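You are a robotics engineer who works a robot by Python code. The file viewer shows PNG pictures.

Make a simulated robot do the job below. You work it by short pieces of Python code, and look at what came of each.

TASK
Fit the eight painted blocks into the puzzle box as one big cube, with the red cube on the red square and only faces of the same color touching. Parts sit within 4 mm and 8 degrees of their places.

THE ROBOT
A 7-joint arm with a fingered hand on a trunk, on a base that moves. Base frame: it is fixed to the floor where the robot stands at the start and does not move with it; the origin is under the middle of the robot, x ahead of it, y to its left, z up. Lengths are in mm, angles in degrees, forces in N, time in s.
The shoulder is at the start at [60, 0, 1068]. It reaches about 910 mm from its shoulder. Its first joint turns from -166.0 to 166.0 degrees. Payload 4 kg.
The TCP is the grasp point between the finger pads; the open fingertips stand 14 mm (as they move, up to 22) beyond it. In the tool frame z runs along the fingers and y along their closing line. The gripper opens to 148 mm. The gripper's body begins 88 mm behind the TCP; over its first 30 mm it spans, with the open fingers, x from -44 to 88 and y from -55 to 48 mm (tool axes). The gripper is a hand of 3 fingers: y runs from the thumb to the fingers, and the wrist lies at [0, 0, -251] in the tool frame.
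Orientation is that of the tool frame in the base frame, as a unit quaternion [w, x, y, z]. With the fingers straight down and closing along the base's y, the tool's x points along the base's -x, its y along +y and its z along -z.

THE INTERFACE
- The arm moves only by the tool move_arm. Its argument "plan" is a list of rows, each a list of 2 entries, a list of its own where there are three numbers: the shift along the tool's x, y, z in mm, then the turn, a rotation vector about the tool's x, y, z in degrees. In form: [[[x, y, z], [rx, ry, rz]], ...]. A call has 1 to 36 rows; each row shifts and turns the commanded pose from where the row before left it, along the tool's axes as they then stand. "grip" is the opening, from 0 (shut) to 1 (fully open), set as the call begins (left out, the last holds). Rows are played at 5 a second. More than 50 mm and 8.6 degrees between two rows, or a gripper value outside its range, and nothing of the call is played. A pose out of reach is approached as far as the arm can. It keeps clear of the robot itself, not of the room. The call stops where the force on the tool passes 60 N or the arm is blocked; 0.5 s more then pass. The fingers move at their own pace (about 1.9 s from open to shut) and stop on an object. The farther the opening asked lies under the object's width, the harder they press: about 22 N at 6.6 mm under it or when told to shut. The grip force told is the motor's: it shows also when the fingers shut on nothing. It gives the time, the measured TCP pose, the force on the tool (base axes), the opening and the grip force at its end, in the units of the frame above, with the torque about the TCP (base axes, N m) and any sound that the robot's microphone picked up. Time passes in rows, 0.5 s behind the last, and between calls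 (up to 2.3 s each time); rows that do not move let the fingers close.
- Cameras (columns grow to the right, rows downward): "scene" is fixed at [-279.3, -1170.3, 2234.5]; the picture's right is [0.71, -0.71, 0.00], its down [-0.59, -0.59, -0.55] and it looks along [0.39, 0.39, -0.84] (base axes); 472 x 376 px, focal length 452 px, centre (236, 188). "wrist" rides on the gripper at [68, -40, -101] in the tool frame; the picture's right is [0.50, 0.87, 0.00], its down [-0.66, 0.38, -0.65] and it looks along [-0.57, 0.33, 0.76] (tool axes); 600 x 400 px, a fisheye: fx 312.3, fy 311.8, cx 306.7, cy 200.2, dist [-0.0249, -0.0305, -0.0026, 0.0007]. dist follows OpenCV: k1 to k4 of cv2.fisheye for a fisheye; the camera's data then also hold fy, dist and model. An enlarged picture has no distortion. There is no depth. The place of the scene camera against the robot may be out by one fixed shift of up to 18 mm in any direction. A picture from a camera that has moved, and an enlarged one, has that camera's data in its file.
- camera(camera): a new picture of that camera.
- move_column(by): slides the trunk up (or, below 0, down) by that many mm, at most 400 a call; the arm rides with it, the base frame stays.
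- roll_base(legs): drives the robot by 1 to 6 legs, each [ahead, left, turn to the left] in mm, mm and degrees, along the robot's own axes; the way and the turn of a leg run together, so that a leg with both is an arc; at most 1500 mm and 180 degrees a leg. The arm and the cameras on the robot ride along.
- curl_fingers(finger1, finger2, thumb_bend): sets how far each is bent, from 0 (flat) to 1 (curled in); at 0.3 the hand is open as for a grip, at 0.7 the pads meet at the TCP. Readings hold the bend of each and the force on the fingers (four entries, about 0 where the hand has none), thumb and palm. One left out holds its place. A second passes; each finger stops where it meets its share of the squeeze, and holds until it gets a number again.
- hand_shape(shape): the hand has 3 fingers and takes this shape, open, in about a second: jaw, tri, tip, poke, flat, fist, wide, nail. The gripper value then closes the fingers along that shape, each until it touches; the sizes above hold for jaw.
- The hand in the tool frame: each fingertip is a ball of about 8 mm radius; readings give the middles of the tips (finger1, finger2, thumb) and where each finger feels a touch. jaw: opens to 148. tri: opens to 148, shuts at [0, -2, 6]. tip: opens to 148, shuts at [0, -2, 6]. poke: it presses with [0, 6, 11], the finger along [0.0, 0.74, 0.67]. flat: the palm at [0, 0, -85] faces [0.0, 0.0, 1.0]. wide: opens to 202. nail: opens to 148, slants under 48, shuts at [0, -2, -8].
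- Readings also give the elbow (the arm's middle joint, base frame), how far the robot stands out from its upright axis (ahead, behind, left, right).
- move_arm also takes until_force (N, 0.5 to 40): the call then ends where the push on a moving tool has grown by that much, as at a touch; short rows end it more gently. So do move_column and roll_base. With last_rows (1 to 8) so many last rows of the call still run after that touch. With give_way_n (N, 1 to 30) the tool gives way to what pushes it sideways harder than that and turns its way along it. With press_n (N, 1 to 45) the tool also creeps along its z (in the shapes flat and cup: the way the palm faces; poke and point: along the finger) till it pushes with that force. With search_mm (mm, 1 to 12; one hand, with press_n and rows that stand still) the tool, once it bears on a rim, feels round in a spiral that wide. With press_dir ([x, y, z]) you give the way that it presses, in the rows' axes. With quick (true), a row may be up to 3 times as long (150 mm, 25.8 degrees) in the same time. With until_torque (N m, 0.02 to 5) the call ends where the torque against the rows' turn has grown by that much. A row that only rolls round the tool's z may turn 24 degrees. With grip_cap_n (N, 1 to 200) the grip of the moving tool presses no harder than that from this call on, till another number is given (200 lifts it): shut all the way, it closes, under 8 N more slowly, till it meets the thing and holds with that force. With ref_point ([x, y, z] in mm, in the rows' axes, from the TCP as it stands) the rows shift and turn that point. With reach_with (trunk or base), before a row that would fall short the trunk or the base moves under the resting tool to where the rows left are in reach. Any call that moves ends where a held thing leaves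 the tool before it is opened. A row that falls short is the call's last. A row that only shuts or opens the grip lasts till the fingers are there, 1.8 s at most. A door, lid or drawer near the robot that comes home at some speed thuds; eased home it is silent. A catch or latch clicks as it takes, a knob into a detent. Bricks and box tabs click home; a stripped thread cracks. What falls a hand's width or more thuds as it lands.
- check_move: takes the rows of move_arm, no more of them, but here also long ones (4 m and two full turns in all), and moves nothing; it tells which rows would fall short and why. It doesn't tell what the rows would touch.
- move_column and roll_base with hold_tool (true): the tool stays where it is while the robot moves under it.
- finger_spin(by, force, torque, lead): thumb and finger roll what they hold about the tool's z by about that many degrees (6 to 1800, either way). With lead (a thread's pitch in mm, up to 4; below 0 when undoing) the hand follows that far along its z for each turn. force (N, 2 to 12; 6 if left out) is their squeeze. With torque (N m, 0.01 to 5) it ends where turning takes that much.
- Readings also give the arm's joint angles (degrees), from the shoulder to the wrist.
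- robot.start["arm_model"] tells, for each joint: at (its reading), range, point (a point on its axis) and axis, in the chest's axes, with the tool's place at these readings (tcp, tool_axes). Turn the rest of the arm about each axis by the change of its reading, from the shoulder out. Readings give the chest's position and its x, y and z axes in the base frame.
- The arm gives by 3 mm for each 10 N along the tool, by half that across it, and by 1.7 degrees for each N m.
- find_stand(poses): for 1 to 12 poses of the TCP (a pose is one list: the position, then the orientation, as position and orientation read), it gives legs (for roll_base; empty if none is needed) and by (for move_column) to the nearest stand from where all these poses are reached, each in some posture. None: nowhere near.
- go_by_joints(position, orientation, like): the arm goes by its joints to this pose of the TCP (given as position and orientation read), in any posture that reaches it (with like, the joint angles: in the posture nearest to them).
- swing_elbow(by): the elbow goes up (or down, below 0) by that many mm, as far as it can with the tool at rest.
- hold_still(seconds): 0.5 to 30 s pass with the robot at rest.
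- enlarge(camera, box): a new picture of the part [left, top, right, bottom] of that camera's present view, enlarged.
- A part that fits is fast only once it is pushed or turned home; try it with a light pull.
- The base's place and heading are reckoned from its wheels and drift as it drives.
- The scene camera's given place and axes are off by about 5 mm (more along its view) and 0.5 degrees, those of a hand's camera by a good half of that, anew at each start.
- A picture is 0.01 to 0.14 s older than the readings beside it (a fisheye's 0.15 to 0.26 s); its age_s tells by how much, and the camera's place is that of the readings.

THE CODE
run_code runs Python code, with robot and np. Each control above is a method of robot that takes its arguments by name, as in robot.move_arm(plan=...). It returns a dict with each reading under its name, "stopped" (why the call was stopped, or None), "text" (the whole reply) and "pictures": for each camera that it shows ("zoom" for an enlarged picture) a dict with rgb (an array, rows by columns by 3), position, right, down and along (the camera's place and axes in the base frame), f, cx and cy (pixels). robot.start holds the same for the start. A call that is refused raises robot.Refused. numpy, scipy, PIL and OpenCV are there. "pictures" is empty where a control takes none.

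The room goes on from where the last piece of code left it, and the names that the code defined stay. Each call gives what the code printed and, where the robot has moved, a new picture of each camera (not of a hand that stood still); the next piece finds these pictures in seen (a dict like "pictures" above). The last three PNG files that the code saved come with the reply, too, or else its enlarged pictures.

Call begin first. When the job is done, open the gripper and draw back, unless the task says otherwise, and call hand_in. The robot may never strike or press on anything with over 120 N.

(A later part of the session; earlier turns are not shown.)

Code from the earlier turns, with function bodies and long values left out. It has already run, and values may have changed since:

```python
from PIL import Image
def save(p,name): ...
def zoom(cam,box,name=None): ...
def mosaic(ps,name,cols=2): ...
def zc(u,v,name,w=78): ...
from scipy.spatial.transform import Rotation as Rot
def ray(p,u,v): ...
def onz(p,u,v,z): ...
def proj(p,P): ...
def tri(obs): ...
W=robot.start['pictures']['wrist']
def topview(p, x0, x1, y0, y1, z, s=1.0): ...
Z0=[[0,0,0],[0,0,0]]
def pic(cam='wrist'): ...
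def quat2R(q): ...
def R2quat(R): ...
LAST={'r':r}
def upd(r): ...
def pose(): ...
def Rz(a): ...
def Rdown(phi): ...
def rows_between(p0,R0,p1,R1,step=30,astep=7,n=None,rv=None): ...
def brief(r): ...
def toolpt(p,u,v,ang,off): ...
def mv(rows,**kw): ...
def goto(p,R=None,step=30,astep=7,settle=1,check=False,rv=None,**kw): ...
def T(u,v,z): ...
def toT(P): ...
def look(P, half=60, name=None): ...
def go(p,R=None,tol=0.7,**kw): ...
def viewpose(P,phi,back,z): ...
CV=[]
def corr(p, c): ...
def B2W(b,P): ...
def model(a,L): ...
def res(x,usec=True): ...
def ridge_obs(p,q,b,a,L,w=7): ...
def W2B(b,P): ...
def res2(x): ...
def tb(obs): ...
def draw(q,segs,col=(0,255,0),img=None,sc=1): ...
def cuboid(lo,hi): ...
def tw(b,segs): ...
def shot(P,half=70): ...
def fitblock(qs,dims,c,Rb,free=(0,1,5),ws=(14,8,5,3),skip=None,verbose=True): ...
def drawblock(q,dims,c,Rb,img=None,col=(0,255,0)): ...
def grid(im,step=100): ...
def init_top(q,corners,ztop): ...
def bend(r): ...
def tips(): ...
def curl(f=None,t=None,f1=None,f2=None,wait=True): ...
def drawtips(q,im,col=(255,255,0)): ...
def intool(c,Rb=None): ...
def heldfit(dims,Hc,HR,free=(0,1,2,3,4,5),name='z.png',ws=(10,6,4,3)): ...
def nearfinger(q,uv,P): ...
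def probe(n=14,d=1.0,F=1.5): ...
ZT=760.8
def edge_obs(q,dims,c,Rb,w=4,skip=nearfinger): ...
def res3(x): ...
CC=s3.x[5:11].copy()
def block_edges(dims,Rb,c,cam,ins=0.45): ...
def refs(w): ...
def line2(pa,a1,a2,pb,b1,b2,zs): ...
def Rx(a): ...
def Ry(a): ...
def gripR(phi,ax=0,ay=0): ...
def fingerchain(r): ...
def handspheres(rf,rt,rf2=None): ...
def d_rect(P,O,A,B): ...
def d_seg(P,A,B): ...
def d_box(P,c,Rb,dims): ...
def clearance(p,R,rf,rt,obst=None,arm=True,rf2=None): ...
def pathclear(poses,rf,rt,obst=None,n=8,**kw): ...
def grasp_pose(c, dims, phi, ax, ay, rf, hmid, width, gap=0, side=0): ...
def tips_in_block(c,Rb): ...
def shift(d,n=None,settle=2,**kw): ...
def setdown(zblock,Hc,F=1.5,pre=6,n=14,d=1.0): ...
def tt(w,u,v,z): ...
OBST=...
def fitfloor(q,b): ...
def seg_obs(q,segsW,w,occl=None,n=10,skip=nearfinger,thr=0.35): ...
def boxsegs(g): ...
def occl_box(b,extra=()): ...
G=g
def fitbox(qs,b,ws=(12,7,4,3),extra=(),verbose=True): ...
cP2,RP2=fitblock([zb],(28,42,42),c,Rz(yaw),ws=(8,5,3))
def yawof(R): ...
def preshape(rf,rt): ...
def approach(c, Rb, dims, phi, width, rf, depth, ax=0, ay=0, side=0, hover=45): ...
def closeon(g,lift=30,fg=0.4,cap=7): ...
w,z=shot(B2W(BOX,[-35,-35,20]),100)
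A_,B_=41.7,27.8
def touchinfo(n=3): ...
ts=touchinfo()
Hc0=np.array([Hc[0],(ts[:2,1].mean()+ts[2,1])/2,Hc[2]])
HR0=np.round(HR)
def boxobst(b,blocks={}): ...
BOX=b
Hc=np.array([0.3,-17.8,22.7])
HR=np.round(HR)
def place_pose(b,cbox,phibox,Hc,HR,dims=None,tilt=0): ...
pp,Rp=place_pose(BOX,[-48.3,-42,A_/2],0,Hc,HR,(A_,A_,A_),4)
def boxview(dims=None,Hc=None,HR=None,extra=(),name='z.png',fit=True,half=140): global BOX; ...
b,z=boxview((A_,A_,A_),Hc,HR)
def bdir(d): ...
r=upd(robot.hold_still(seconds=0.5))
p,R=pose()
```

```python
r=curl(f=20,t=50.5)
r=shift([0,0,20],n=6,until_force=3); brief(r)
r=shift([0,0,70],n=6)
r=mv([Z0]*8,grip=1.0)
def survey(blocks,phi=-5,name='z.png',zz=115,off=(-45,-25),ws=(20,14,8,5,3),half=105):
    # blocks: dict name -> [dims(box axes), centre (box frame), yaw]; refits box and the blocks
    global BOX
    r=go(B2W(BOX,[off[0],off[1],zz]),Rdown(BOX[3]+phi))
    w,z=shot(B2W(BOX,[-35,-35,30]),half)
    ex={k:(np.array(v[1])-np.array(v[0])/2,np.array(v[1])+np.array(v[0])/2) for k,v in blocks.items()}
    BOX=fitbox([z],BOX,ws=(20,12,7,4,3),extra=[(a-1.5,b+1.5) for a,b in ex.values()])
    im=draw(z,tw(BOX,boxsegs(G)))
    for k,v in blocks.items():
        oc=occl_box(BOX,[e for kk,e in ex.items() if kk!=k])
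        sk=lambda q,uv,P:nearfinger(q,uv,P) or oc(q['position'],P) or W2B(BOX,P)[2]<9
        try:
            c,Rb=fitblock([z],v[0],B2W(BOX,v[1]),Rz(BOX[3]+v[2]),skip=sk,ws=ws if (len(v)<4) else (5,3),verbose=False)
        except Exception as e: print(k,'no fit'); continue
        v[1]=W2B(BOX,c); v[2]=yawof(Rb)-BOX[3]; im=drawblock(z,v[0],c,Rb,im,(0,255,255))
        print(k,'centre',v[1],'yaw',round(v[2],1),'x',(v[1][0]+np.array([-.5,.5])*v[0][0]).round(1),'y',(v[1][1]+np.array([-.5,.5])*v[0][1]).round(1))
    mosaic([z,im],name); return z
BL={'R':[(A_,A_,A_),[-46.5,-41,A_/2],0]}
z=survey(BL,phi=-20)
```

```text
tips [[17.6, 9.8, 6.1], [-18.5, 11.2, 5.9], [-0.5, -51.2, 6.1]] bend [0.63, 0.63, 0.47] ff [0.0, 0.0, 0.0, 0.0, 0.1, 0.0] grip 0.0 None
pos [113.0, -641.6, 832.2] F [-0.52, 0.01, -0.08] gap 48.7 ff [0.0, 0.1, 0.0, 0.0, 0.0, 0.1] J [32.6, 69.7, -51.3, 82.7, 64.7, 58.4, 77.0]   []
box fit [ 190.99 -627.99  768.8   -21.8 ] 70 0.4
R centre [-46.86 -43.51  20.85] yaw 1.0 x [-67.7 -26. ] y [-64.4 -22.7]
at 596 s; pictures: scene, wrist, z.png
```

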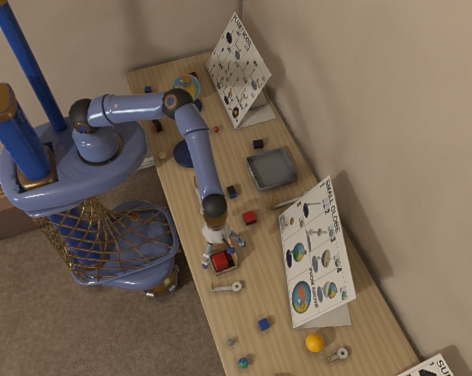

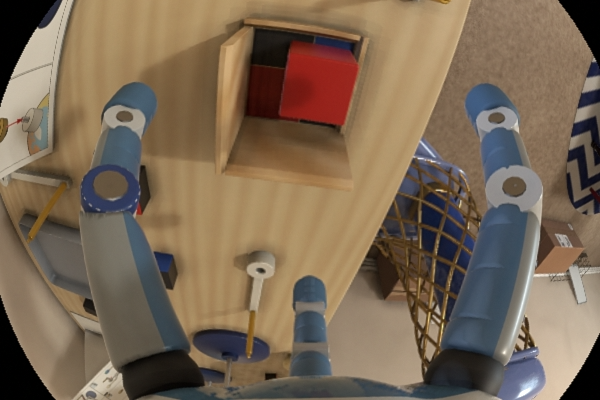

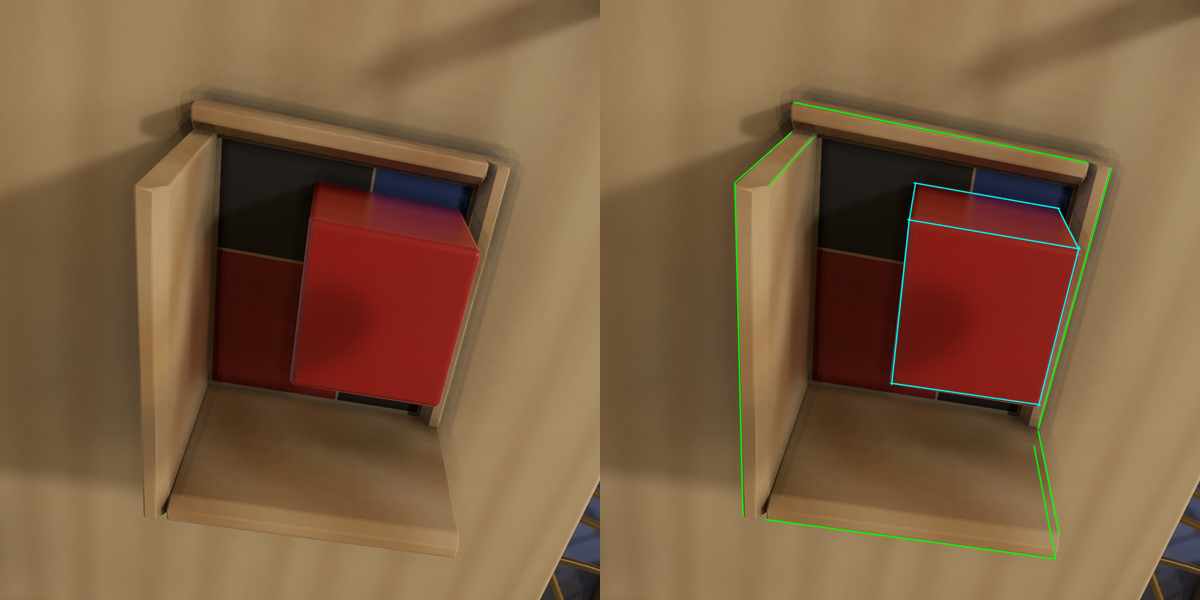

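```python
r=go(B2W(BOX,[-55,-52,130]),Rdown(BOX[3]+45))
def pushshape(rf):
    upd(robot.curl_fingers(finger1=bend(45),finger2=bend(45))); upd(robot.hold_still(seconds=0.8))
    upd(robot.curl_fingers(thumb_bend=1.0)); upd(robot.hold_still(seconds=2.5))
    curl(f=rf); upd(robot.hold_still(seconds=0.8)); print(tips(),LAST['r']['finger forces'])
pushshape(24)
w=pic(); save(w,'a.png')
p=zoom('scene',[185,200,265,264],'sz')
```

```text
tips [[21.9, 13.1, 6.8], [-21.9, 13.4, 6.3], [0.4, 28.6, -39.0]] bend [0.61, 0.61, 1.0] ff [0.0, 0.1, 0.1, 0.0, 0.0, 0.1] grip 0.1 None
[[ 21.9  13.1   6.8]
 [-21.9  13.4   6.3]
 [  0.4  28.6 -39. ]] [0.0, 0.1, 0.0, 0.1, 0.1, 0.0]
at 610 s; pictures: scene, wrist, a.png, sz.png
```

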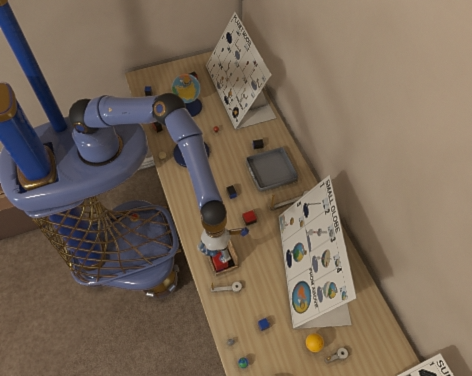

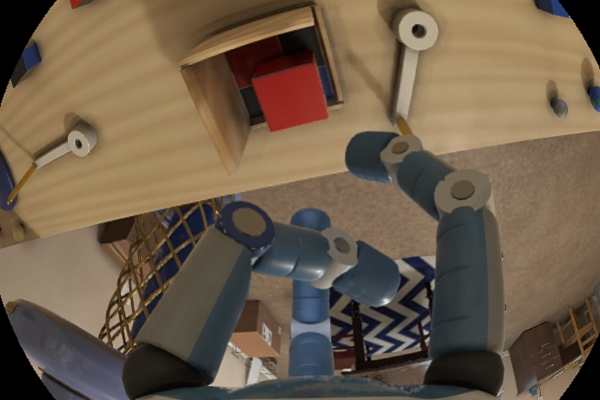

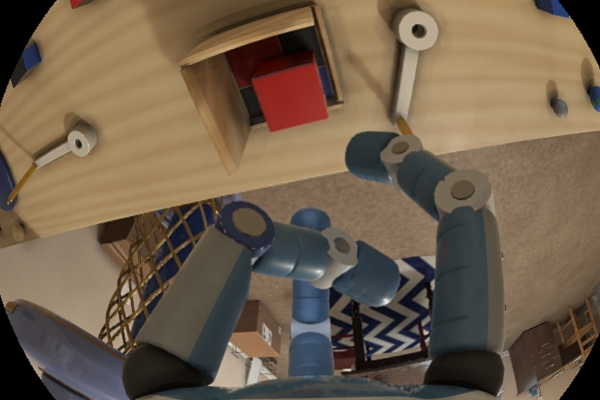

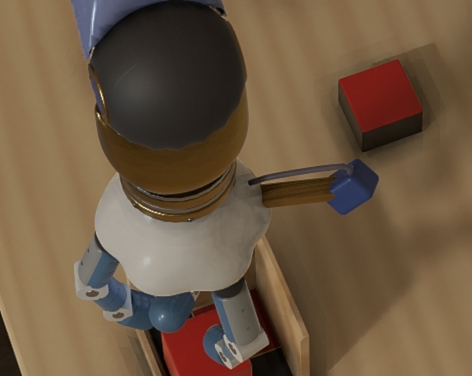

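```python
p0,R0=pose(); wq=dict(w); wq['tR']=R0; wq=corr(wq,CC)
print('folded thumb joints (r,z)',toolpt(wq,245,221,-90,8),toolpt(wq,340,245,-90,8))
def diagpose(cx,cy,hx,hy,ztip,lean=8):
    # tool pose with f2 touching the -x face and f1 the -y face of a block centred at cx,cy
    R=gripR(BOX[3]+45,lean,0); t=tips(); f1=Rz(BOX[3]).T@R@t[0]; f2=Rz(BOX[3]).T@R@t[1]
    pb=np.array([cx-hx-8-f2[0],cy-hy-8-f1[1],ztip-(f1[2]+f2[2])/2])
    return B2W(BOX,pb),R
def tipsbox():
    p,R=pose(); return W2B(BOX,tips()@R.T+p)
def clear2(poses,rf,obst):
    # clearance without the (folded) thumb
    global handspheres
    hs=handspheres
    handspheres=lambda a,b,c=None:[s for s in hs(a,b,c) if not s[0].startswith('th')]+[('thf',np.array(x,float),9) for x in[(0,28.6,-39),(0,20,-35),(0,12,-33),(0,0,-37),(0,-15,-42),(0,-25,-65)]]
    try: return pathclear(poses,rf,30,obst,arm=False)
    finally: handspheres=hs
c=BL['R'][1]; h=A_/2
ps,Rs=diagpose(c[0]-4,c[1]-4,h,h,21); pe,_=diagpose(0.8-h+0.8,0.8-h+0.8,h,h,21)
print(clear2([(ps+[0,0,60],Rs),(ps,Rs),(pe,Rs)],25,boxobst(BOX)))
r=go(ps+[0,0,45],Rs); r=goto(ps,Rs,step=4,settle=3,until_force=2); brief(r); print(tipsbox())
w,z=shot(B2W(BOX,[-40,-40,25]),130); save(z,'z.png')
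```

```text
folded thumb joints (r,z) [ 25.22 -39.65] [ -8.26 -33.98]
{'uwall': (6.8, 'f11'), 'vwall': (6.4, 'f22'), 'frim': (5.6, 'f20'), 'rrim': (5.6, 'f10'), 'table': (21.6, 'f10'), 'hub2': (43.8, 'f10'), 'pin2': (41.7, 'thf')}
pos [119.3, -656.3, 799.1] F [0.13, -0.18, 0.04] gap 37.5 ff [0.0, 0.1, 0.1, 0.0, 0.0, 0.0] J [42.5, 73.5, -41.3, 69.7, 57.1, 61.2, 38.2]   []
[[-48.98 -76.84  21.64]
 [-80.29 -46.21  22.17]
 [-79.41 -77.61  64.45]]
at 617 s; pictures: scene, wrist, z.png
```

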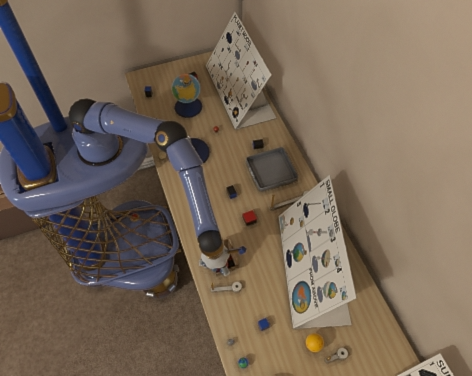

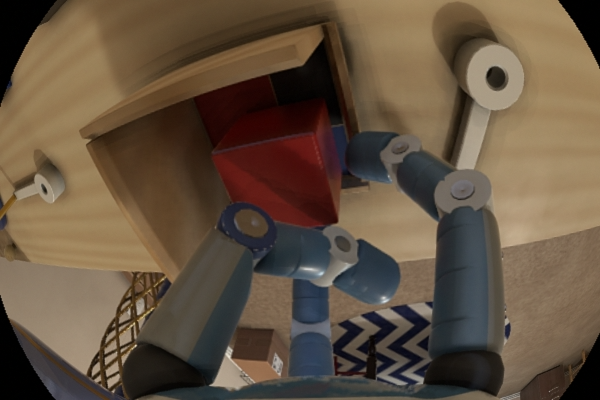

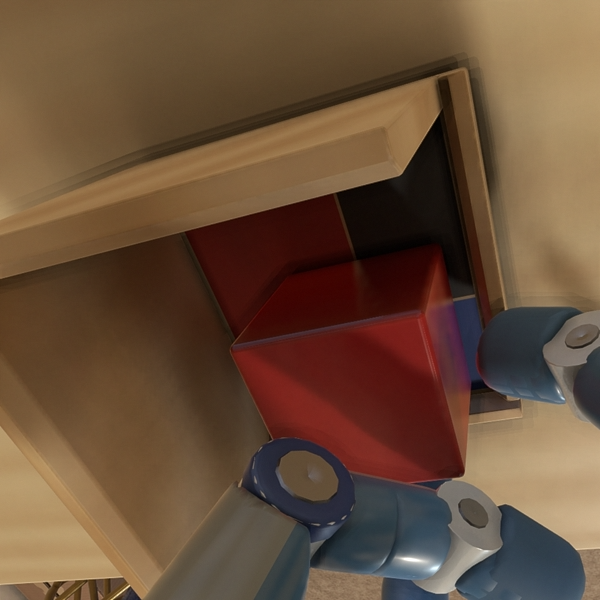

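```python
def st():
    r=LAST['r']; F=np.array(r.get('mean force',r['force']))@Rz(BOX[3]); print('tips',tipsbox()[:2].round(1).tolist(),'Fbox',F,'ff',r['finger forces'],'touch',[t is not None for t in (r.get('touch') or [])])
pm=pe+bdir([-4,-4,0])
r=goto(pm,Rs,step=2,settle=3,until_force=2.5); st()
for i in range(4):
    if r['stopped']: break
    r=shift(bdir([1,1,0]),n=1,settle=4); st()
    if max(r['finger forces'][:2])>1.5: break
w,z=shot(B2W(BOX,[-35,-35,25]),130); save(z,'z.png')
```

```text
tips [[-21.8, -53.0, 22.2], [-53.1, -22.4, 22.5]] Fbox [0.13 0.29 0.05] ff [0.0, 0.1, 0.0, 0.1, 0.0, 0.1] touch []
tips [[-20.2, -51.9, 20.7], [-51.6, -21.2, 21.0]] Fbox [-0.13  0.14  0.22] ff [0.0, 0.1, 0.0, 0.0, 0.0, 0.1] touch []
tips [[-19.2, -51.1, 21.2], [-50.6, -20.5, 21.5]] Fbox [-0.08 -0.42 -0.16] ff [0.1, 0.1, 0.1, 0.0, 0.0, 0.0] touch []
tips [[-17.7, -50.7, 22.2], [-49.0, -20.1, 22.5]] Fbox [-0.32 -0.03 -0.11] ff [0.0, 0.1, 0.0, 0.1, 0.0, 0.0] touch []
tips [[-17.5, -49.7, 20.2], [-48.9, -19.1, 20.5]] Fbox [ 0.02 -0.36  0.24] ff [0.2, 0.0, 0.0, 0.0, 0.0, 0.1] touch []
at 628 s; pictures: scene, wrist, z.png
```

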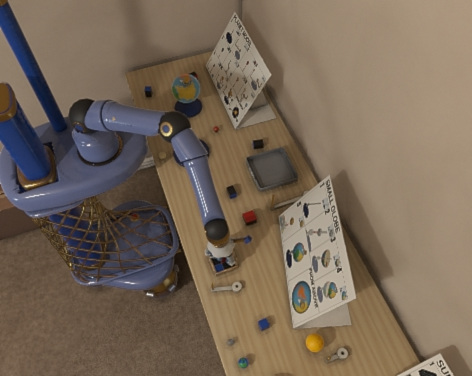

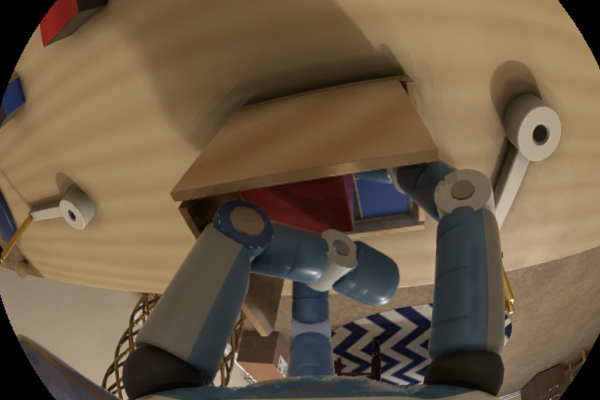

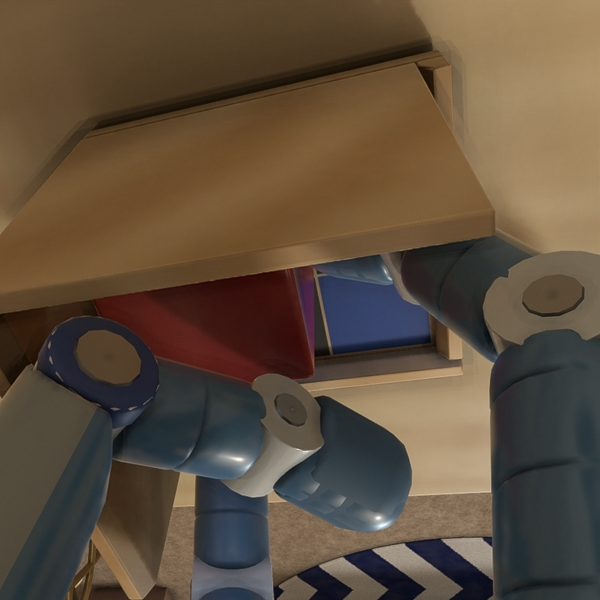

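```python
for i in range(5):
    r=shift(bdir([0.5,0.5,0]),n=1,settle=5); st()
    if min(r['finger forces'][:2])>0.4 or max(r['finger forces'][:2])>1.5: break
r=shift(bdir([-4,-4,0]),n=2); r=shift(bdir([-6,-6,100]),n=12)
r=mv([Z0]*12,grip=1.0)
BL['R'][1]=[-20.2,-20.2,A_/2]; BL['R'][2]=0
z=survey(BL,phi=-20,off=(-45,-25))
```

```text
tips [[-17.4, -47.1, 21.5], [-48.7, -16.4, 21.8]] Fbox [-0.09 -0.1  -0.04] ff [0.0, 0.0, 0.0, 0.1, 0.1, 0.1] touch []
tips [[-17.8, -47.9, 20.7], [-47.6, -16.2, 20.9]] Fbox [-0.59  0.04  0.  ] ff [0.2, 0.6, 0.0, 0.0, 0.0, 0.0] touch [False, True, False]
tips [[-16.6, -46.7, 20.2], [-47.6, -16.0, 20.5]] Fbox [-0.39 -0.24 -0.09] ff [0.5, 0.6, 0.0, 0.1, 0.0, 0.1] touch [True, True, False]
STOPPED: stopped in row 2: the held thing left the tool; the commanded pose is now the measured one
box fit [ 192.38 -627.33  768.8   -21.97] 69 0.71
R centre [-20.1  -19.64  20.85] yaw -0.5 x [-40.9   0.8] y [-40.5   1.2]
at 643 s; pictures: scene, wrist, z.png
```

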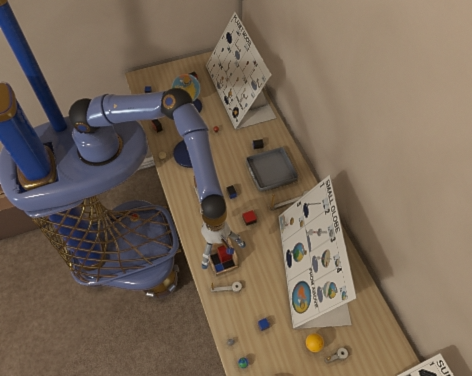

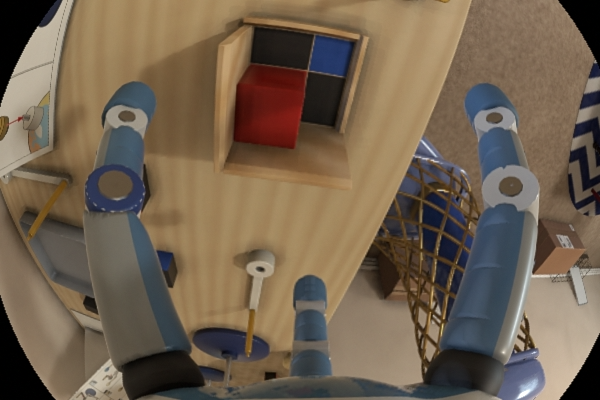

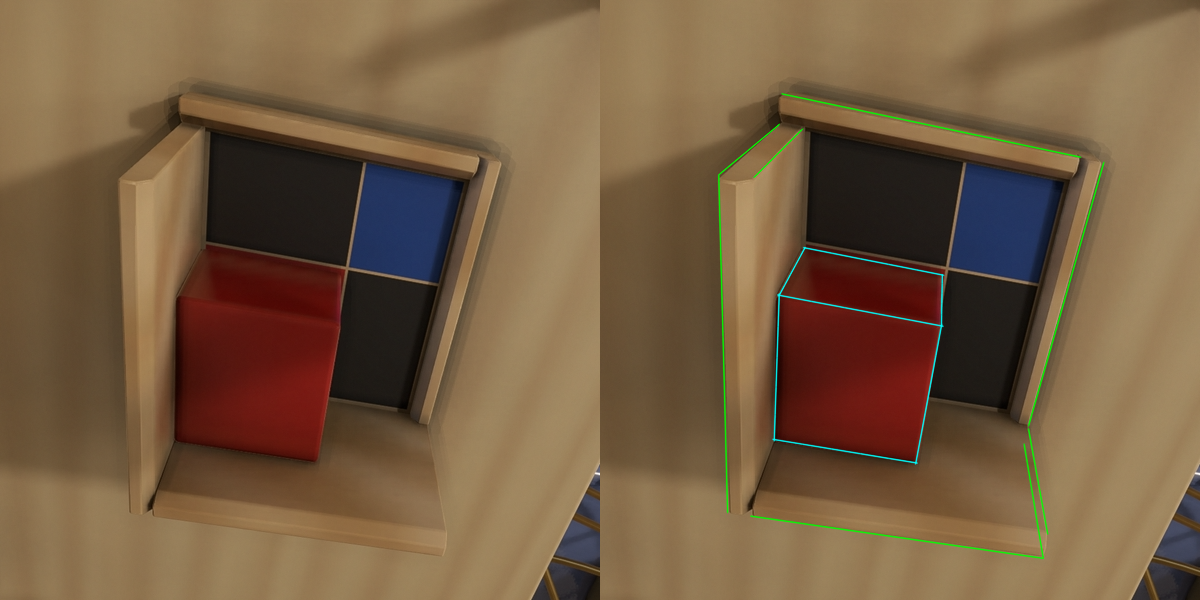

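```python
r=go(T(400,-480,1000),Rdown(-300)); r=go(T(400,-100,1070),Rdown(-200)); r=go(T(370,330,1070),Rdown(-120)); brief(r)
OBST.pop('RB2')
phi=78.3-90; dP=(B_,A_,A_)
pg,Rg=grasp_pose(cP2,dP,phi,0,0,10.5,15,A_,gap=4.5)
way=[pose(),(T(410,410,1000),Rdown(-70)),(T(450,410,930),Rg),(pg+T(-20,15,80),Rg),(pg+[0,0,45],Rg),(pg,Rg)]
print(pathclear(way,11,61))
rows=sum([rows_between(*a,*b,step=45,astep=8.5) for a,b in zip(way[:-1],way[1:])],[]); print(len(rows),robot.check_move(plan=rows)['text'])
preshape(11,61)
```

```text
pos [472.9, 148.1, 1069.0] F [0.04, 0.11, -0.36] gap 148.0 ff [0.0, 0.1, 0.0, 0.0, 0.1, 0.0] J [-52.7, 24.1, 2.2, 93.7, -1.3, 62.1, -28.4]   []
{'sign2': (649.9, 'fore'), 'sign1': (54.2, 'th0'), 'table': (28.0, 'f10'), 'globe': (35.5, 'f12'), 'gbase': (65.2, 'f11'), 'pole': (281.4, 'fore'), 'pin1': (395.0, 'fore'), 'hub1': (455.8, 'fore'), 'tray': (434.2, 'cam'), 'redball': (263.4, 'cam'), 'RBflat': (590.6, 'fore'), 'lwall': (78.9, 'f22'), 'BB1': (135.4, 'f22')}
17 every row is in reach
fingertips at the last pose, as now bent (base frame): [[577.0, 63.0, 796.0], [606.0, 202.0, 796.0], [712.0, 107.0, 796.0]]
tips [[10.4, 5.9, 6.3], [-11.2, 6.8, 6.9], [-0.6, -62.8, 6.1]] bend [0.68, 0.67, 0.42] ff [0.1, 0.1, 0.0, 0.0, 0.0, 0.0] grip 0.0 None
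tips [[10.4, 5.9, 6.3], [-11.2, 6.8, 6.9], [-0.6, -62.8, 6.1]]
at 663 s; pictures: scene, wrist
```

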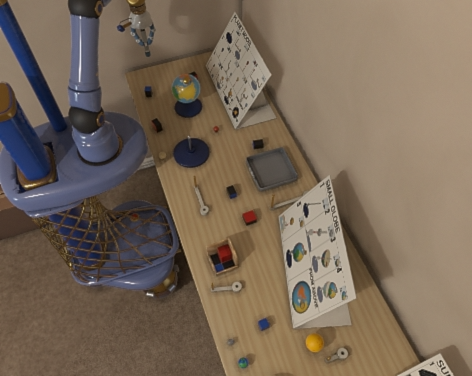

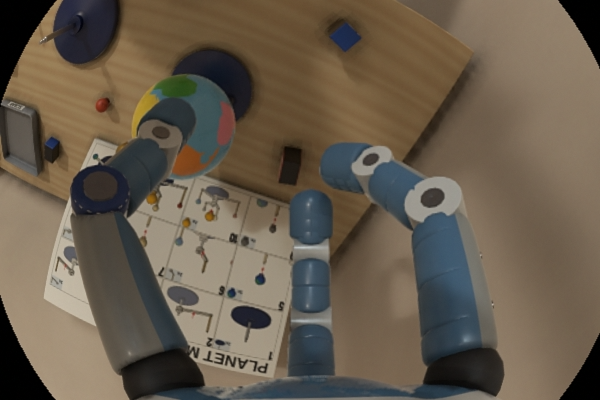

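```python
for p_,R_ in way[1:4]:
    r=goto(p_,R_,step=20,settle=2); brief(r); print(toT(r['elbow']))
g=approach(cP2,RP2,dP,phi,A_,10.5,6)
```

```text
pos [544.0, 200.7, 999.6] F [0.52, -0.06, -0.02] gap 54.3 ff [0.0, 0.0, 0.0, 0.0, 0.0, 0.1] J [-47.4, 43.9, 12.9, 74.1, -9.8, 62.8, -72.0]   []
[ 266.36  140.32 1364.7 ]
pos [578.4, 186.3, 930.4] F [0.02, 0.43, -0.13] gap 54.3 ff [0.1, 0.0, 0.1, 0.1, 0.0, 0.0] J [-40.0, 55.0, 22.7, 68.4, -21.2, 60.9, -127.5]   []
[ 314.17  145.93 1311.5 ]
pos [620.1, 146.5, 880.8] F [0.26, -0.03, -0.17] gap 54.3 ff [0.0, 0.0, 0.0, 0.0, 0.0, 0.1] J [-36.3, 63.1, 21.9, 61.3, -22.6, 59.4, -133.1]   []
[ 341.58  142.75 1265.1 ]
fit c [658.51 120.28 781.8 ] ypr [78.37  0.    0.  ] n 66 med 0.76
pos [632.9, 125.4, 801.0] F [0.15, 0.0, 0.1] gap 54.3 ff [0.1, 0.0, 0.0, 0.1, 0.0, 0.0] J [-35.3, 72.6, 20.5, 56.7, -24.5, 54.4, -135.5]   []
fit c [658.   118.97 781.8 ] ypr [78.23  0.    0.  ] n 66 med 0.4
tips in grip frame (x to thumb, y, z from centre)
 [[-31.85  -9.21  12.93]
 [-31.91  11.19  12.77]
 [ 36.82   1.99  13.12]]
at 679 s; pictures: scene, wrist, m.png
```

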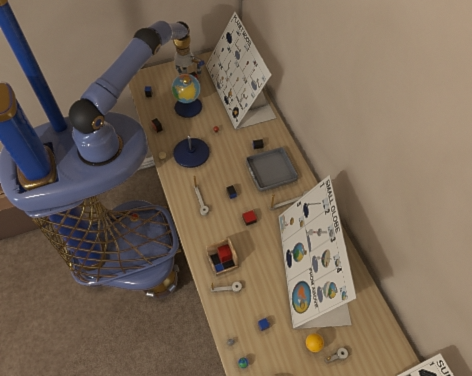

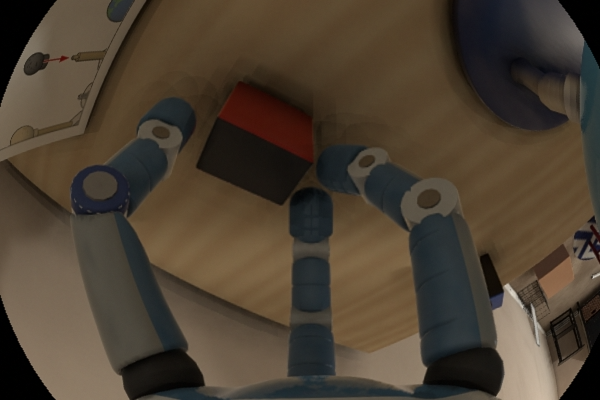

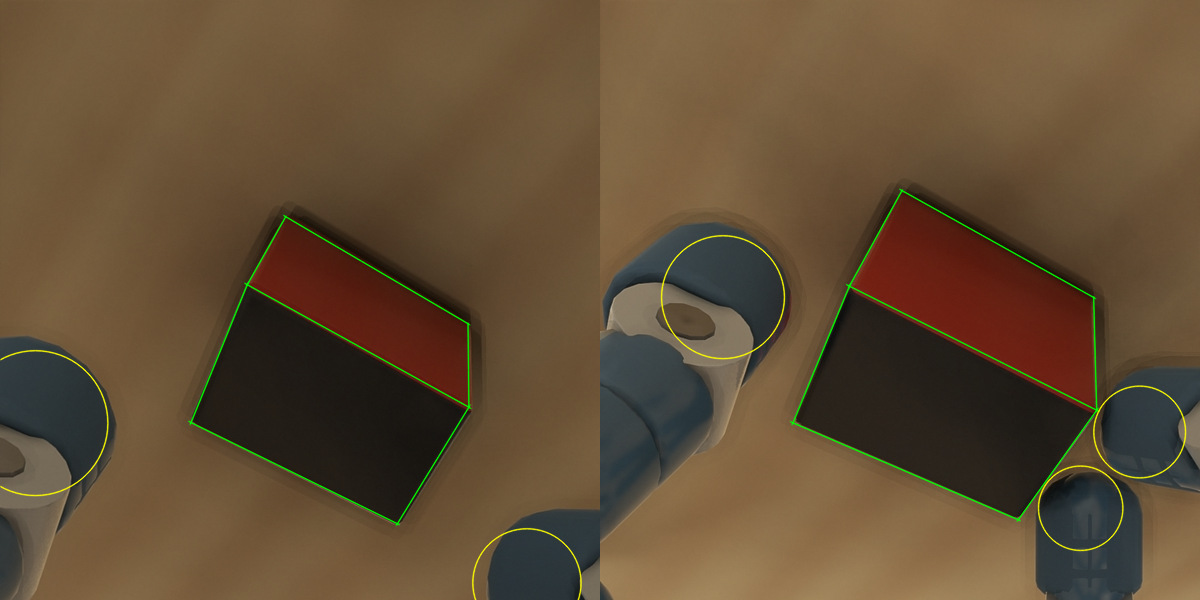

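```python
Hc,HR=closeon(g,cap=7,fg=0.6)
ts=touchinfo()
```

```text
adjust [ 2.43 -1.49  1.87]
tips [[11.2, 7.9, 5.9], [-9.9, 7.7, 7.7], [0.2, -45.6, 7.1]] bend [0.67, 0.67, 0.5] ff [3.5, 3.7, 0.0, 0.1, 7.1, 0.0] grip 7.2 [[10.4, 1.3, 6.2], [-10.1, 1.2, 6.5], [1.1, -40.9, 6.9]]
fit c [654.73 119.97 781.8 ] ypr [80.06  0.    0.  ] n 49 med 0.32
held [  0.17 -20.17  21.71] touch [[10.7, 0.5, 6.0], [-10.4, 0.8, 7.5], [0.0, -40.9, 7.5]]
pos [634.2, 122.5, 833.3] F [-0.64, 0.2, -0.07] gap 39.7 ff [3.5, 3.7, 0.1, 0.0, 7.2, 0.0] J [-34.5, 68.9, 21.3, 58.3, -24.1, 56.6, -135.7]   [('touch', [[11.0, 1.2, 5.8], [-9.9, 0.1, 7.4], [-0.2, -41.0, 7.7]])]
touch mean [[11.4, 0.9, 6.2], [-10.033333333333333, 0.8000000000000002, 6.966666666666666], [9.25185853854297e-18, -41.13333333333333, 7.333333333333333]]
at 686 s; pictures: scene, wrist, m.png
```

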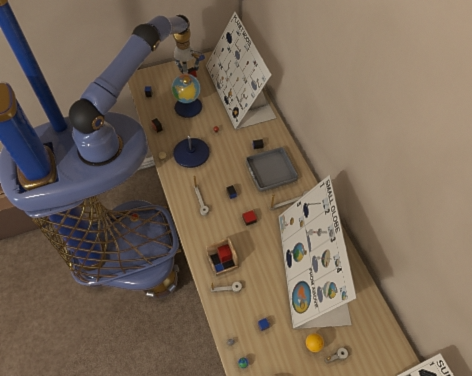

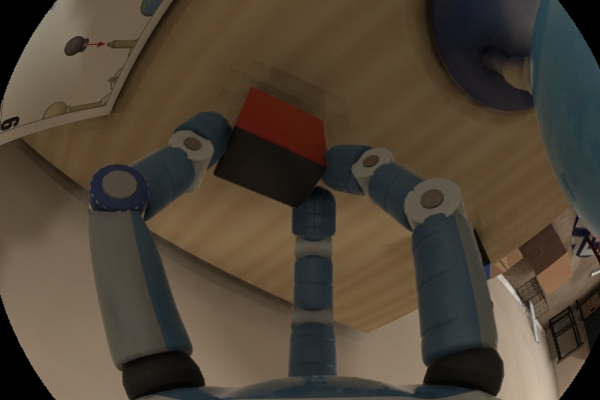

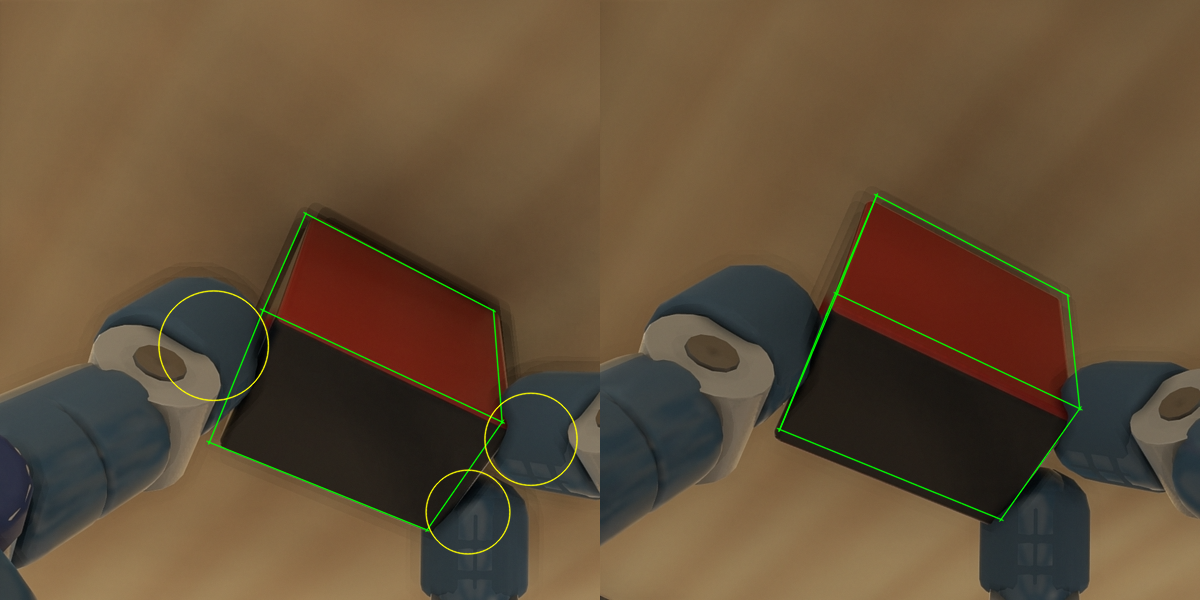

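```python
p,R=pose()
r=goto(p+T(-20,20,50),R,step=10); r=goto(T(450,410,940),R,step=20); r=goto(T(400,410,1010),Rdown(-70),step=20); r=go(T(370,330,1070),Rdown(-120)); brief(r)
ms=[]
for i in range(3):
    r=upd(robot.hold_still(seconds=2)); res_=robot.camera(camera='wrist'); w=res_['pictures']['wrist']; p,R=pose()
    M=R.T@np.stack([w['right'],w['down'],w['along']],1); ms.append((R.T@(w['position']-p),M)); print(r['position'],r['orientation'],res_.get('position'),ms[-1][0],M[:,2].round(4).tolist())
print(res_.keys())
p=np.array(robot.start['position']);R=quat2R(robot.start['orientation']); print(R.T@(W['position']-p),(R.T@np.stack([W['right'],W['down'],W['along']],1)).round(4).tolist())
```

```text
pos [473.0, 145.1, 1069.3] F [-0.38, 0.09, -0.27] gap 39.7 ff [3.5, 3.7, 0.1, 0.0, 7.1, 0.0] J [-52.1, 24.0, 2.9, 93.4, -1.9, 62.9, -27.8]   [('touch', [[11.3, 0.9, 5.7], [-10.5, 0.9, 7.0], [-0.2, -40.9, 6.9]])]
[473.0, 145.1, 1069.3] [0.002, 0.259, 0.966, -0.005] None [  69.85  -39.76 -101.31] [-0.5666, 0.3269, 0.7563]
[473.0, 145.1, 1069.3] [0.002, 0.259, 0.966, -0.005] None [  69.94  -39.81 -101.31] [-0.5666, 0.3269, 0.7563]
[473.0, 145.1, 1069.3] [0.002, 0.259, 0.966, -0.005] None [  69.94  -39.81 -101.31] [-0.5666, 0.3269, 0.7564]
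dict_keys(['stopped', 'text', 'taken', 'pictures'])
[  68.32  -41.74 -101.62] [[0.5012, -0.6543, -0.5661], [0.8653, 0.3783, 0.3288], [-0.001, -0.6548, 0.7558]]
at 702 s; pictures: scene, wrist
```

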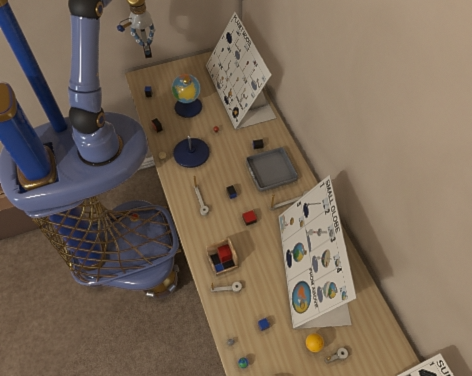

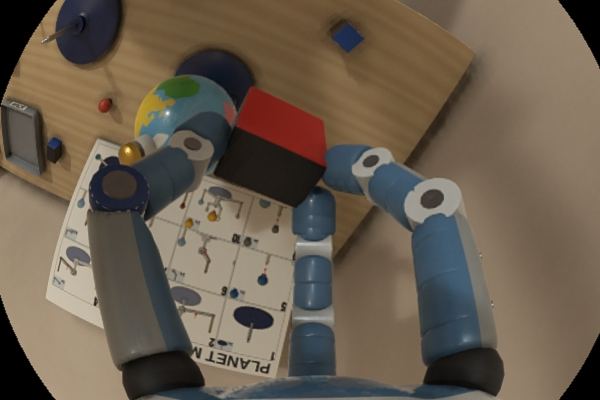

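```python
rec=[]
for i in range(10):
    r=mv([[[2,0,0],[0,0,0]]]+[Z0]*4); r=upd(robot.hold_still(seconds=0.5)); w=pic(); p,R=pose()
    rec.append((p,R,w))
Pt=np.array([x[0] for x in rec]);Pc=np.array([x[2]['position'] for x in rec]); k_=np.arange(10)
for nm,P in(('tcp',Pt),('cam',Pc)):
    res_=P-np.stack([np.polyval(np.polyfit(k_,P[:,i],1),k_) for i in range(3)],1); print(nm,res_.std(0))
print('along std',np.array([x[2]['along'] for x in rec]).std(0)*57.3,'tool z std',np.array([x[1][:,2] for x in rec]).std(0)*57.3)
allv=[(x[0],x[1],x[2]) for x in rec]+[(v['tp'],v['tR'],v) for v in CV]
off=np.array([R.T@(v['position']-p) for p,R,v in allv]); print(off.mean(0),off.std(0))
Ms=Rot.from_matrix(np.array([R.T@np.stack([v['right'],v['down'],v['along']],1) for p,R,v in allv])); MM=Ms.mean().as_matrix(); print(MM.round(4).tolist(),np.degrees((Ms*Ms.mean().inv()).as_rotvec()).std(0))
```

```text
tcp [0.45 0.77 0.63]
cam [0.71 0.69 0.37]
along std [0.04 0.04 0.04] tool z std [0. 0. 0.]
[  68.69  -40.2  -102.33] [0.7  0.73 0.59]
[[0.4998, -0.6559, -0.5656], [0.8661, 0.3775, 0.3277], [-0.0014, -0.6537, 0.7568]] [0.06 0.07 0.06]
at 718 s; pictures: scene, wrist
```

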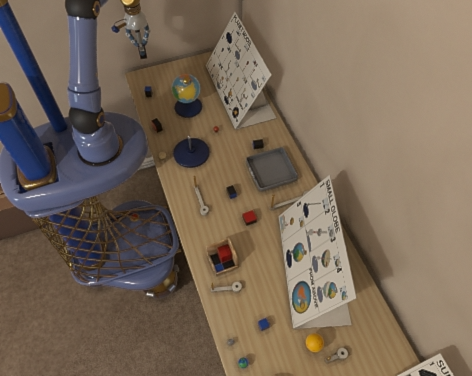

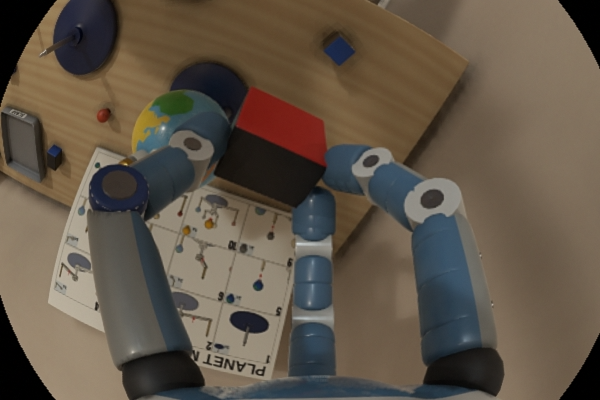

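```python
MOFF=off.mean(0)
def shot(P,half=70):
    r=upd(robot.hold_still(seconds=0.5))
    w,z=look(P,half)
    tR=np.stack([w['right'],w['down'],w['along']],1)@MM.T; tR=Rot.from_matrix(tR).as_matrix(); tp=np.array(w['position'])-tR@MOFF
    dz=np.array(z['position'])-np.array(w['position'])
    if np.abs(dz).max()>0.3: print('zoom pose differs',dz)
    z['position']=np.array(w['position'])
    for q in(w,z): q['tp']=tp;q['tR']=tR
    rr=dict(r); rr['position']=tp.tolist(); rr['orientation']=R2quat(tR); LAST['r']=rr
    return corr(w,CC),corr(z,CC)
r=go(T(400,-100,1070),Rdown(-200)); r=go(T(400,-480,980),Rdown(-290)); brief(r)
HR0=np.round(HR); Hc0=np.array([-1.0,-20.1,21.7])
Hc,HR=heldfit(dP,Hc0,HR0,free=(0,1,2,3,4,5),ws=(12,8,5,4,3)); print(HR)
```

```text
pos [164.5, -602.3, 980.4] F [-0.05, -0.16, -0.43] gap 39.3 ff [3.4, 3.5, 0.1, 0.0, 7.0, 0.0] J [24.6, 46.5, -47.4, 88.7, 36.9, 61.5, 5.7]   [('touch', [[10.4, 0.5, 6.6], [-9.9, 1.9, 6.8], [0.1, -40.6, 6.9]])]
held at [ -0.56 -20.19  20.41] rot change [ 1.21  2.65 -0.77]
[[-1.    0.01 -0.05]
 [ 0.01  1.    0.02]
 [ 0.05  0.02 -1.  ]]
at 729 s; pictures: scene, wrist, z.png
```

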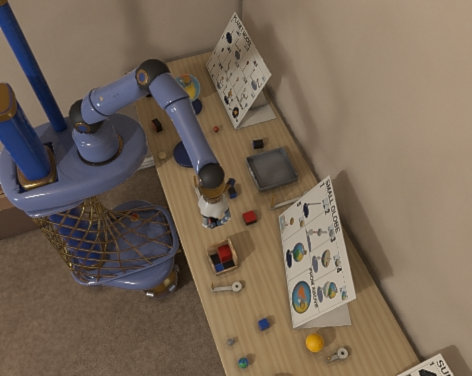

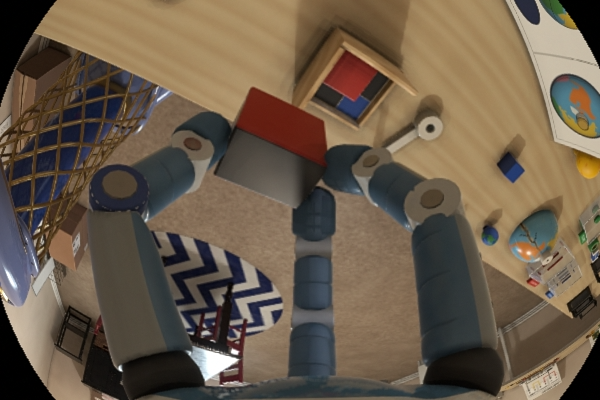

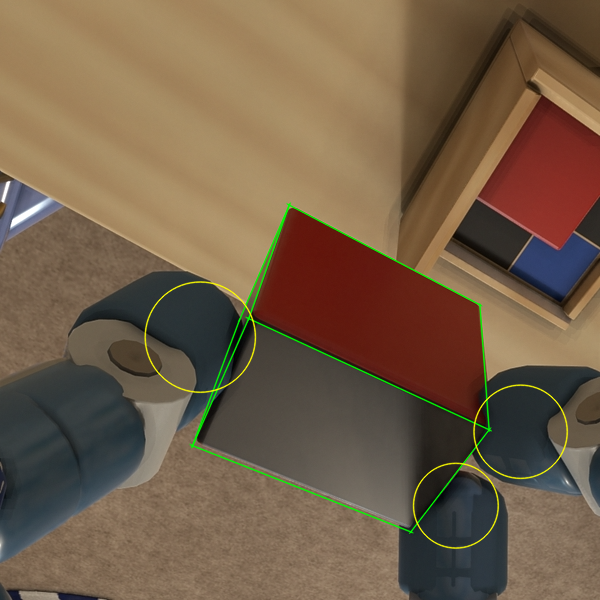

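```python
def totool(z):
    q=dict(z); tp,tR=z['tp'],z['tR']; q['position']=tR.T@(z['position']-tp)
    for k in('right','down','along'): q[k]=tR.T@z[k]
    return q
def heldmulti(dims,Hc,HR,poses,free=(0,1,2,3,4,5),ws=(10,6,4,3),name='m.png'):
    qs=[]
    for p_,R_ in poses:
        if p_ is not None: goto(p_,R_,settle=3)
        p,R=pose(); w,z=shot(p+R@Hc,80); qs.append(totool(z))
    c,Rb=fitblock(qs,dims,Hc,HR,free=free,ws=ws,skip=nearfinger,verbose=False)
    print('held',c,'rot vs square',np.degrees(Rot.from_matrix(Rb@np.round(Rb).T).as_rotvec()))
    mosaic([drawblock(q,dims,c,Rb) for q in qs],name,len(qs)); return c,Rb,qs
HP=[(T(500,-420,930),Rdown(-250)),(T(480,-450,900),Rdown(-200)),(T(470,-400,900),Rdown(-330))]
Hc,HR,qs=heldmulti(dP,Hc+[0,0,1],HR,HP)
for q in qs: c,Rb=fitblock([q],dP,Hc,HR,free=(0,1,2,3,4,5),ws=(4,3),skip=nearfinger,verbose=False); print(c,np.degrees(Rot.from_matrix(Rb@np.round(Rb).T).as_rotvec()))
```

```text
held [ -1.06 -20.03  21.94] rot vs square [ 0.8   2.25 -0.86]
[ -0.6  -20.14  20.83] [ 1.23  1.97 -0.64]
[ -1.14 -19.93  22.  ] [ 0.85  2.18 -0.68]
[ -0.97 -20.21  21.81] [ 1.07  2.23 -0.64]
at 739 s; pictures: scene, wrist, m.png
```

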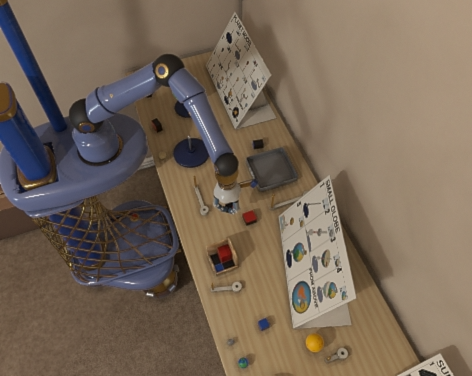

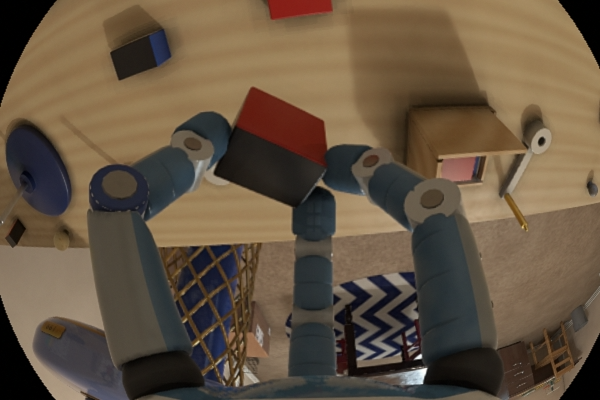

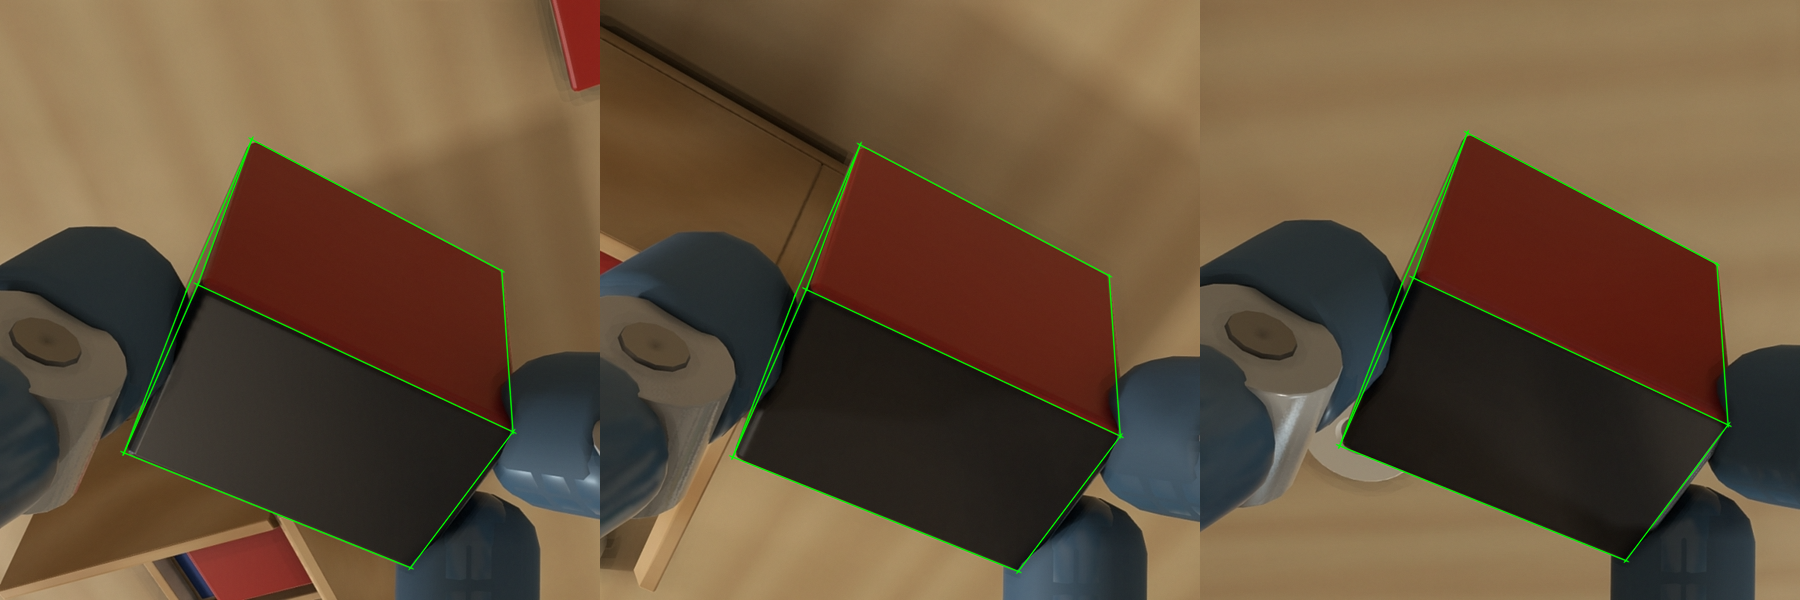

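```python
def exts(blocks): return {k:(np.array(v[1])-np.array(v[0])/2,np.array(v[1])+np.array(v[0])/2) for k,v in blocks.items()}
tgt=[-56.0,-48.0,A_/2]
pp,Rp=place_pose(BOX,tgt,90,Hc,HR,dP,4)
ob=boxobst(BOX,exts(BL))
print(pathclear([(pp+[0,0,80],Rp),(pp,Rp)],12,49,ob,arm=False),'\n', pathclear([(pp+[0,0,80],Rp),(pp,Rp)],16,53,ob,arm=False))
r=go(pp+[0,0,130],Rp,step=20); r=go(pp+[0,0,50],Rp,step=10); brief(r)
b,z=boxview(dP,Hc,HR,extra=list(exts(BL).values()))
im=np.array(Image.open('z.png')); im=drawblock(z,BL['R'][0],B2W(b,BL['R'][1]),Rz(b[3]),im,(255,255,0)); Image.fromarray(im).save('z.png')
```

```text
{'uwall': (20.1, 'f11'), 'vwall': (6.6, 'th1'), 'frim': (21.7, 'f20'), 'rrim': (20.2, 'f10'), 'table': (36.2, 'f10'), 'hub2': (49.2, 'f20'), 'pin2': (27.9, 'f21'), 'R': (4.2, 'th0')} 
 {'uwall': (20.1, 'f11'), 'vwall': (3.8, 'th1'), 'frim': (21.2, 'f20'), 'rrim': (20.0, 'f10'), 'table': (36.0, 'f10'), 'hub2': (47.3, 'f20'), 'pin2': (27.2, 'f21'), 'R': (4.3, 'th0')}
pos [115.5, -671.5, 862.0] F [-0.14, 0.05, -0.15] gap 39.4 ff [3.4, 3.4, 0.0, 0.0, 6.9, 0.0] J [40.9, 68.4, -41.3, 64.7, 41.8, 65.2, 6.8]   [('touch', [[11.1, 1.4, 6.4], [-10.0, 2.3, 6.6], [-0.2, -41.0, 7.1]])]
box fit [ 190.92 -627.35  768.8   -21.79] 50 0.4
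held block in box frame [-56.08 -48.43  72.52] yaw -0.4
at 748 s; pictures: scene, wrist, z.png
```

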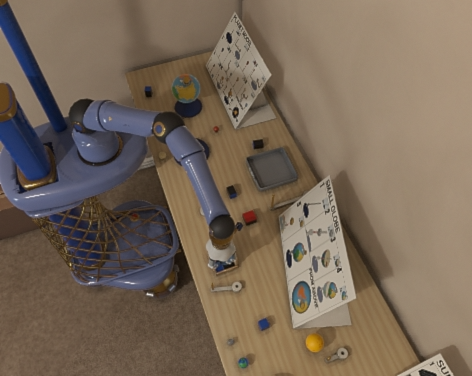

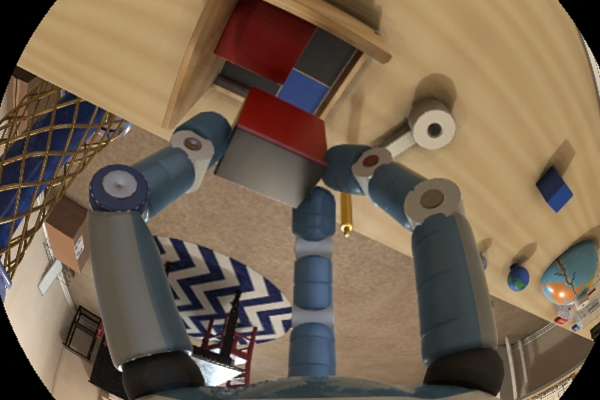

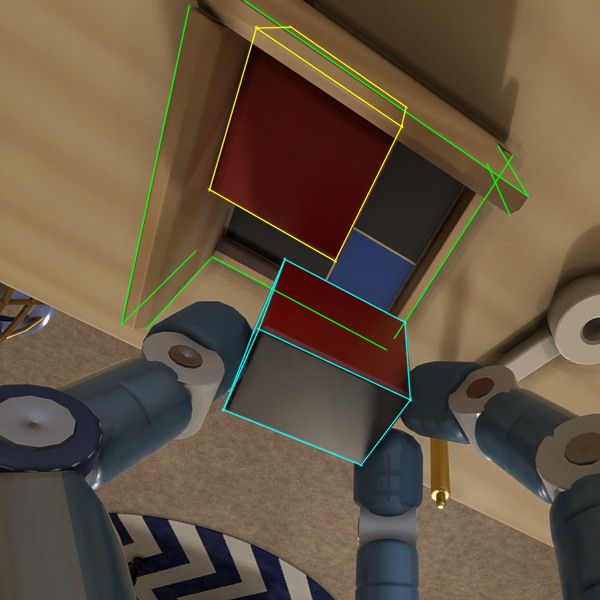

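```python
BOX=b
r=shift(bdir([-0.2,-0.5,-39]),n=20,settle=2,until_force=1.8); brief(r)
b,z=boxview(dP,Hc,HR,extra=list(exts(BL).values()))
im=np.array(Image.open('z.png')); im=drawblock(z,BL['R'][0],B2W(b,BL['R'][1]),Rz(b[3]),im,(255,255,0)); mosaic([z,im],'z.png')
```

```text
pos [116.7, -671.8, 824.9] F [0.19, -0.49, 0.16] gap 39.4 ff [3.6, 3.4, 0.1, 0.0, 6.9, 0.1] J [42.0, 72.3, -39.4, 63.4, 42.6, 62.1, 6.4]   [('touch', [[10.8, 0.8, 6.3], [-10.3, 2.0, 6.7], [0.1, -41.1, 6.9]])]
box fit [ 190.18 -628.33  768.8   -21.38] 44 0.59
held block in box frame [-55.66 -47.92  34.16] yaw -0.1
at 753 s; pictures: scene, wrist, z.png
```

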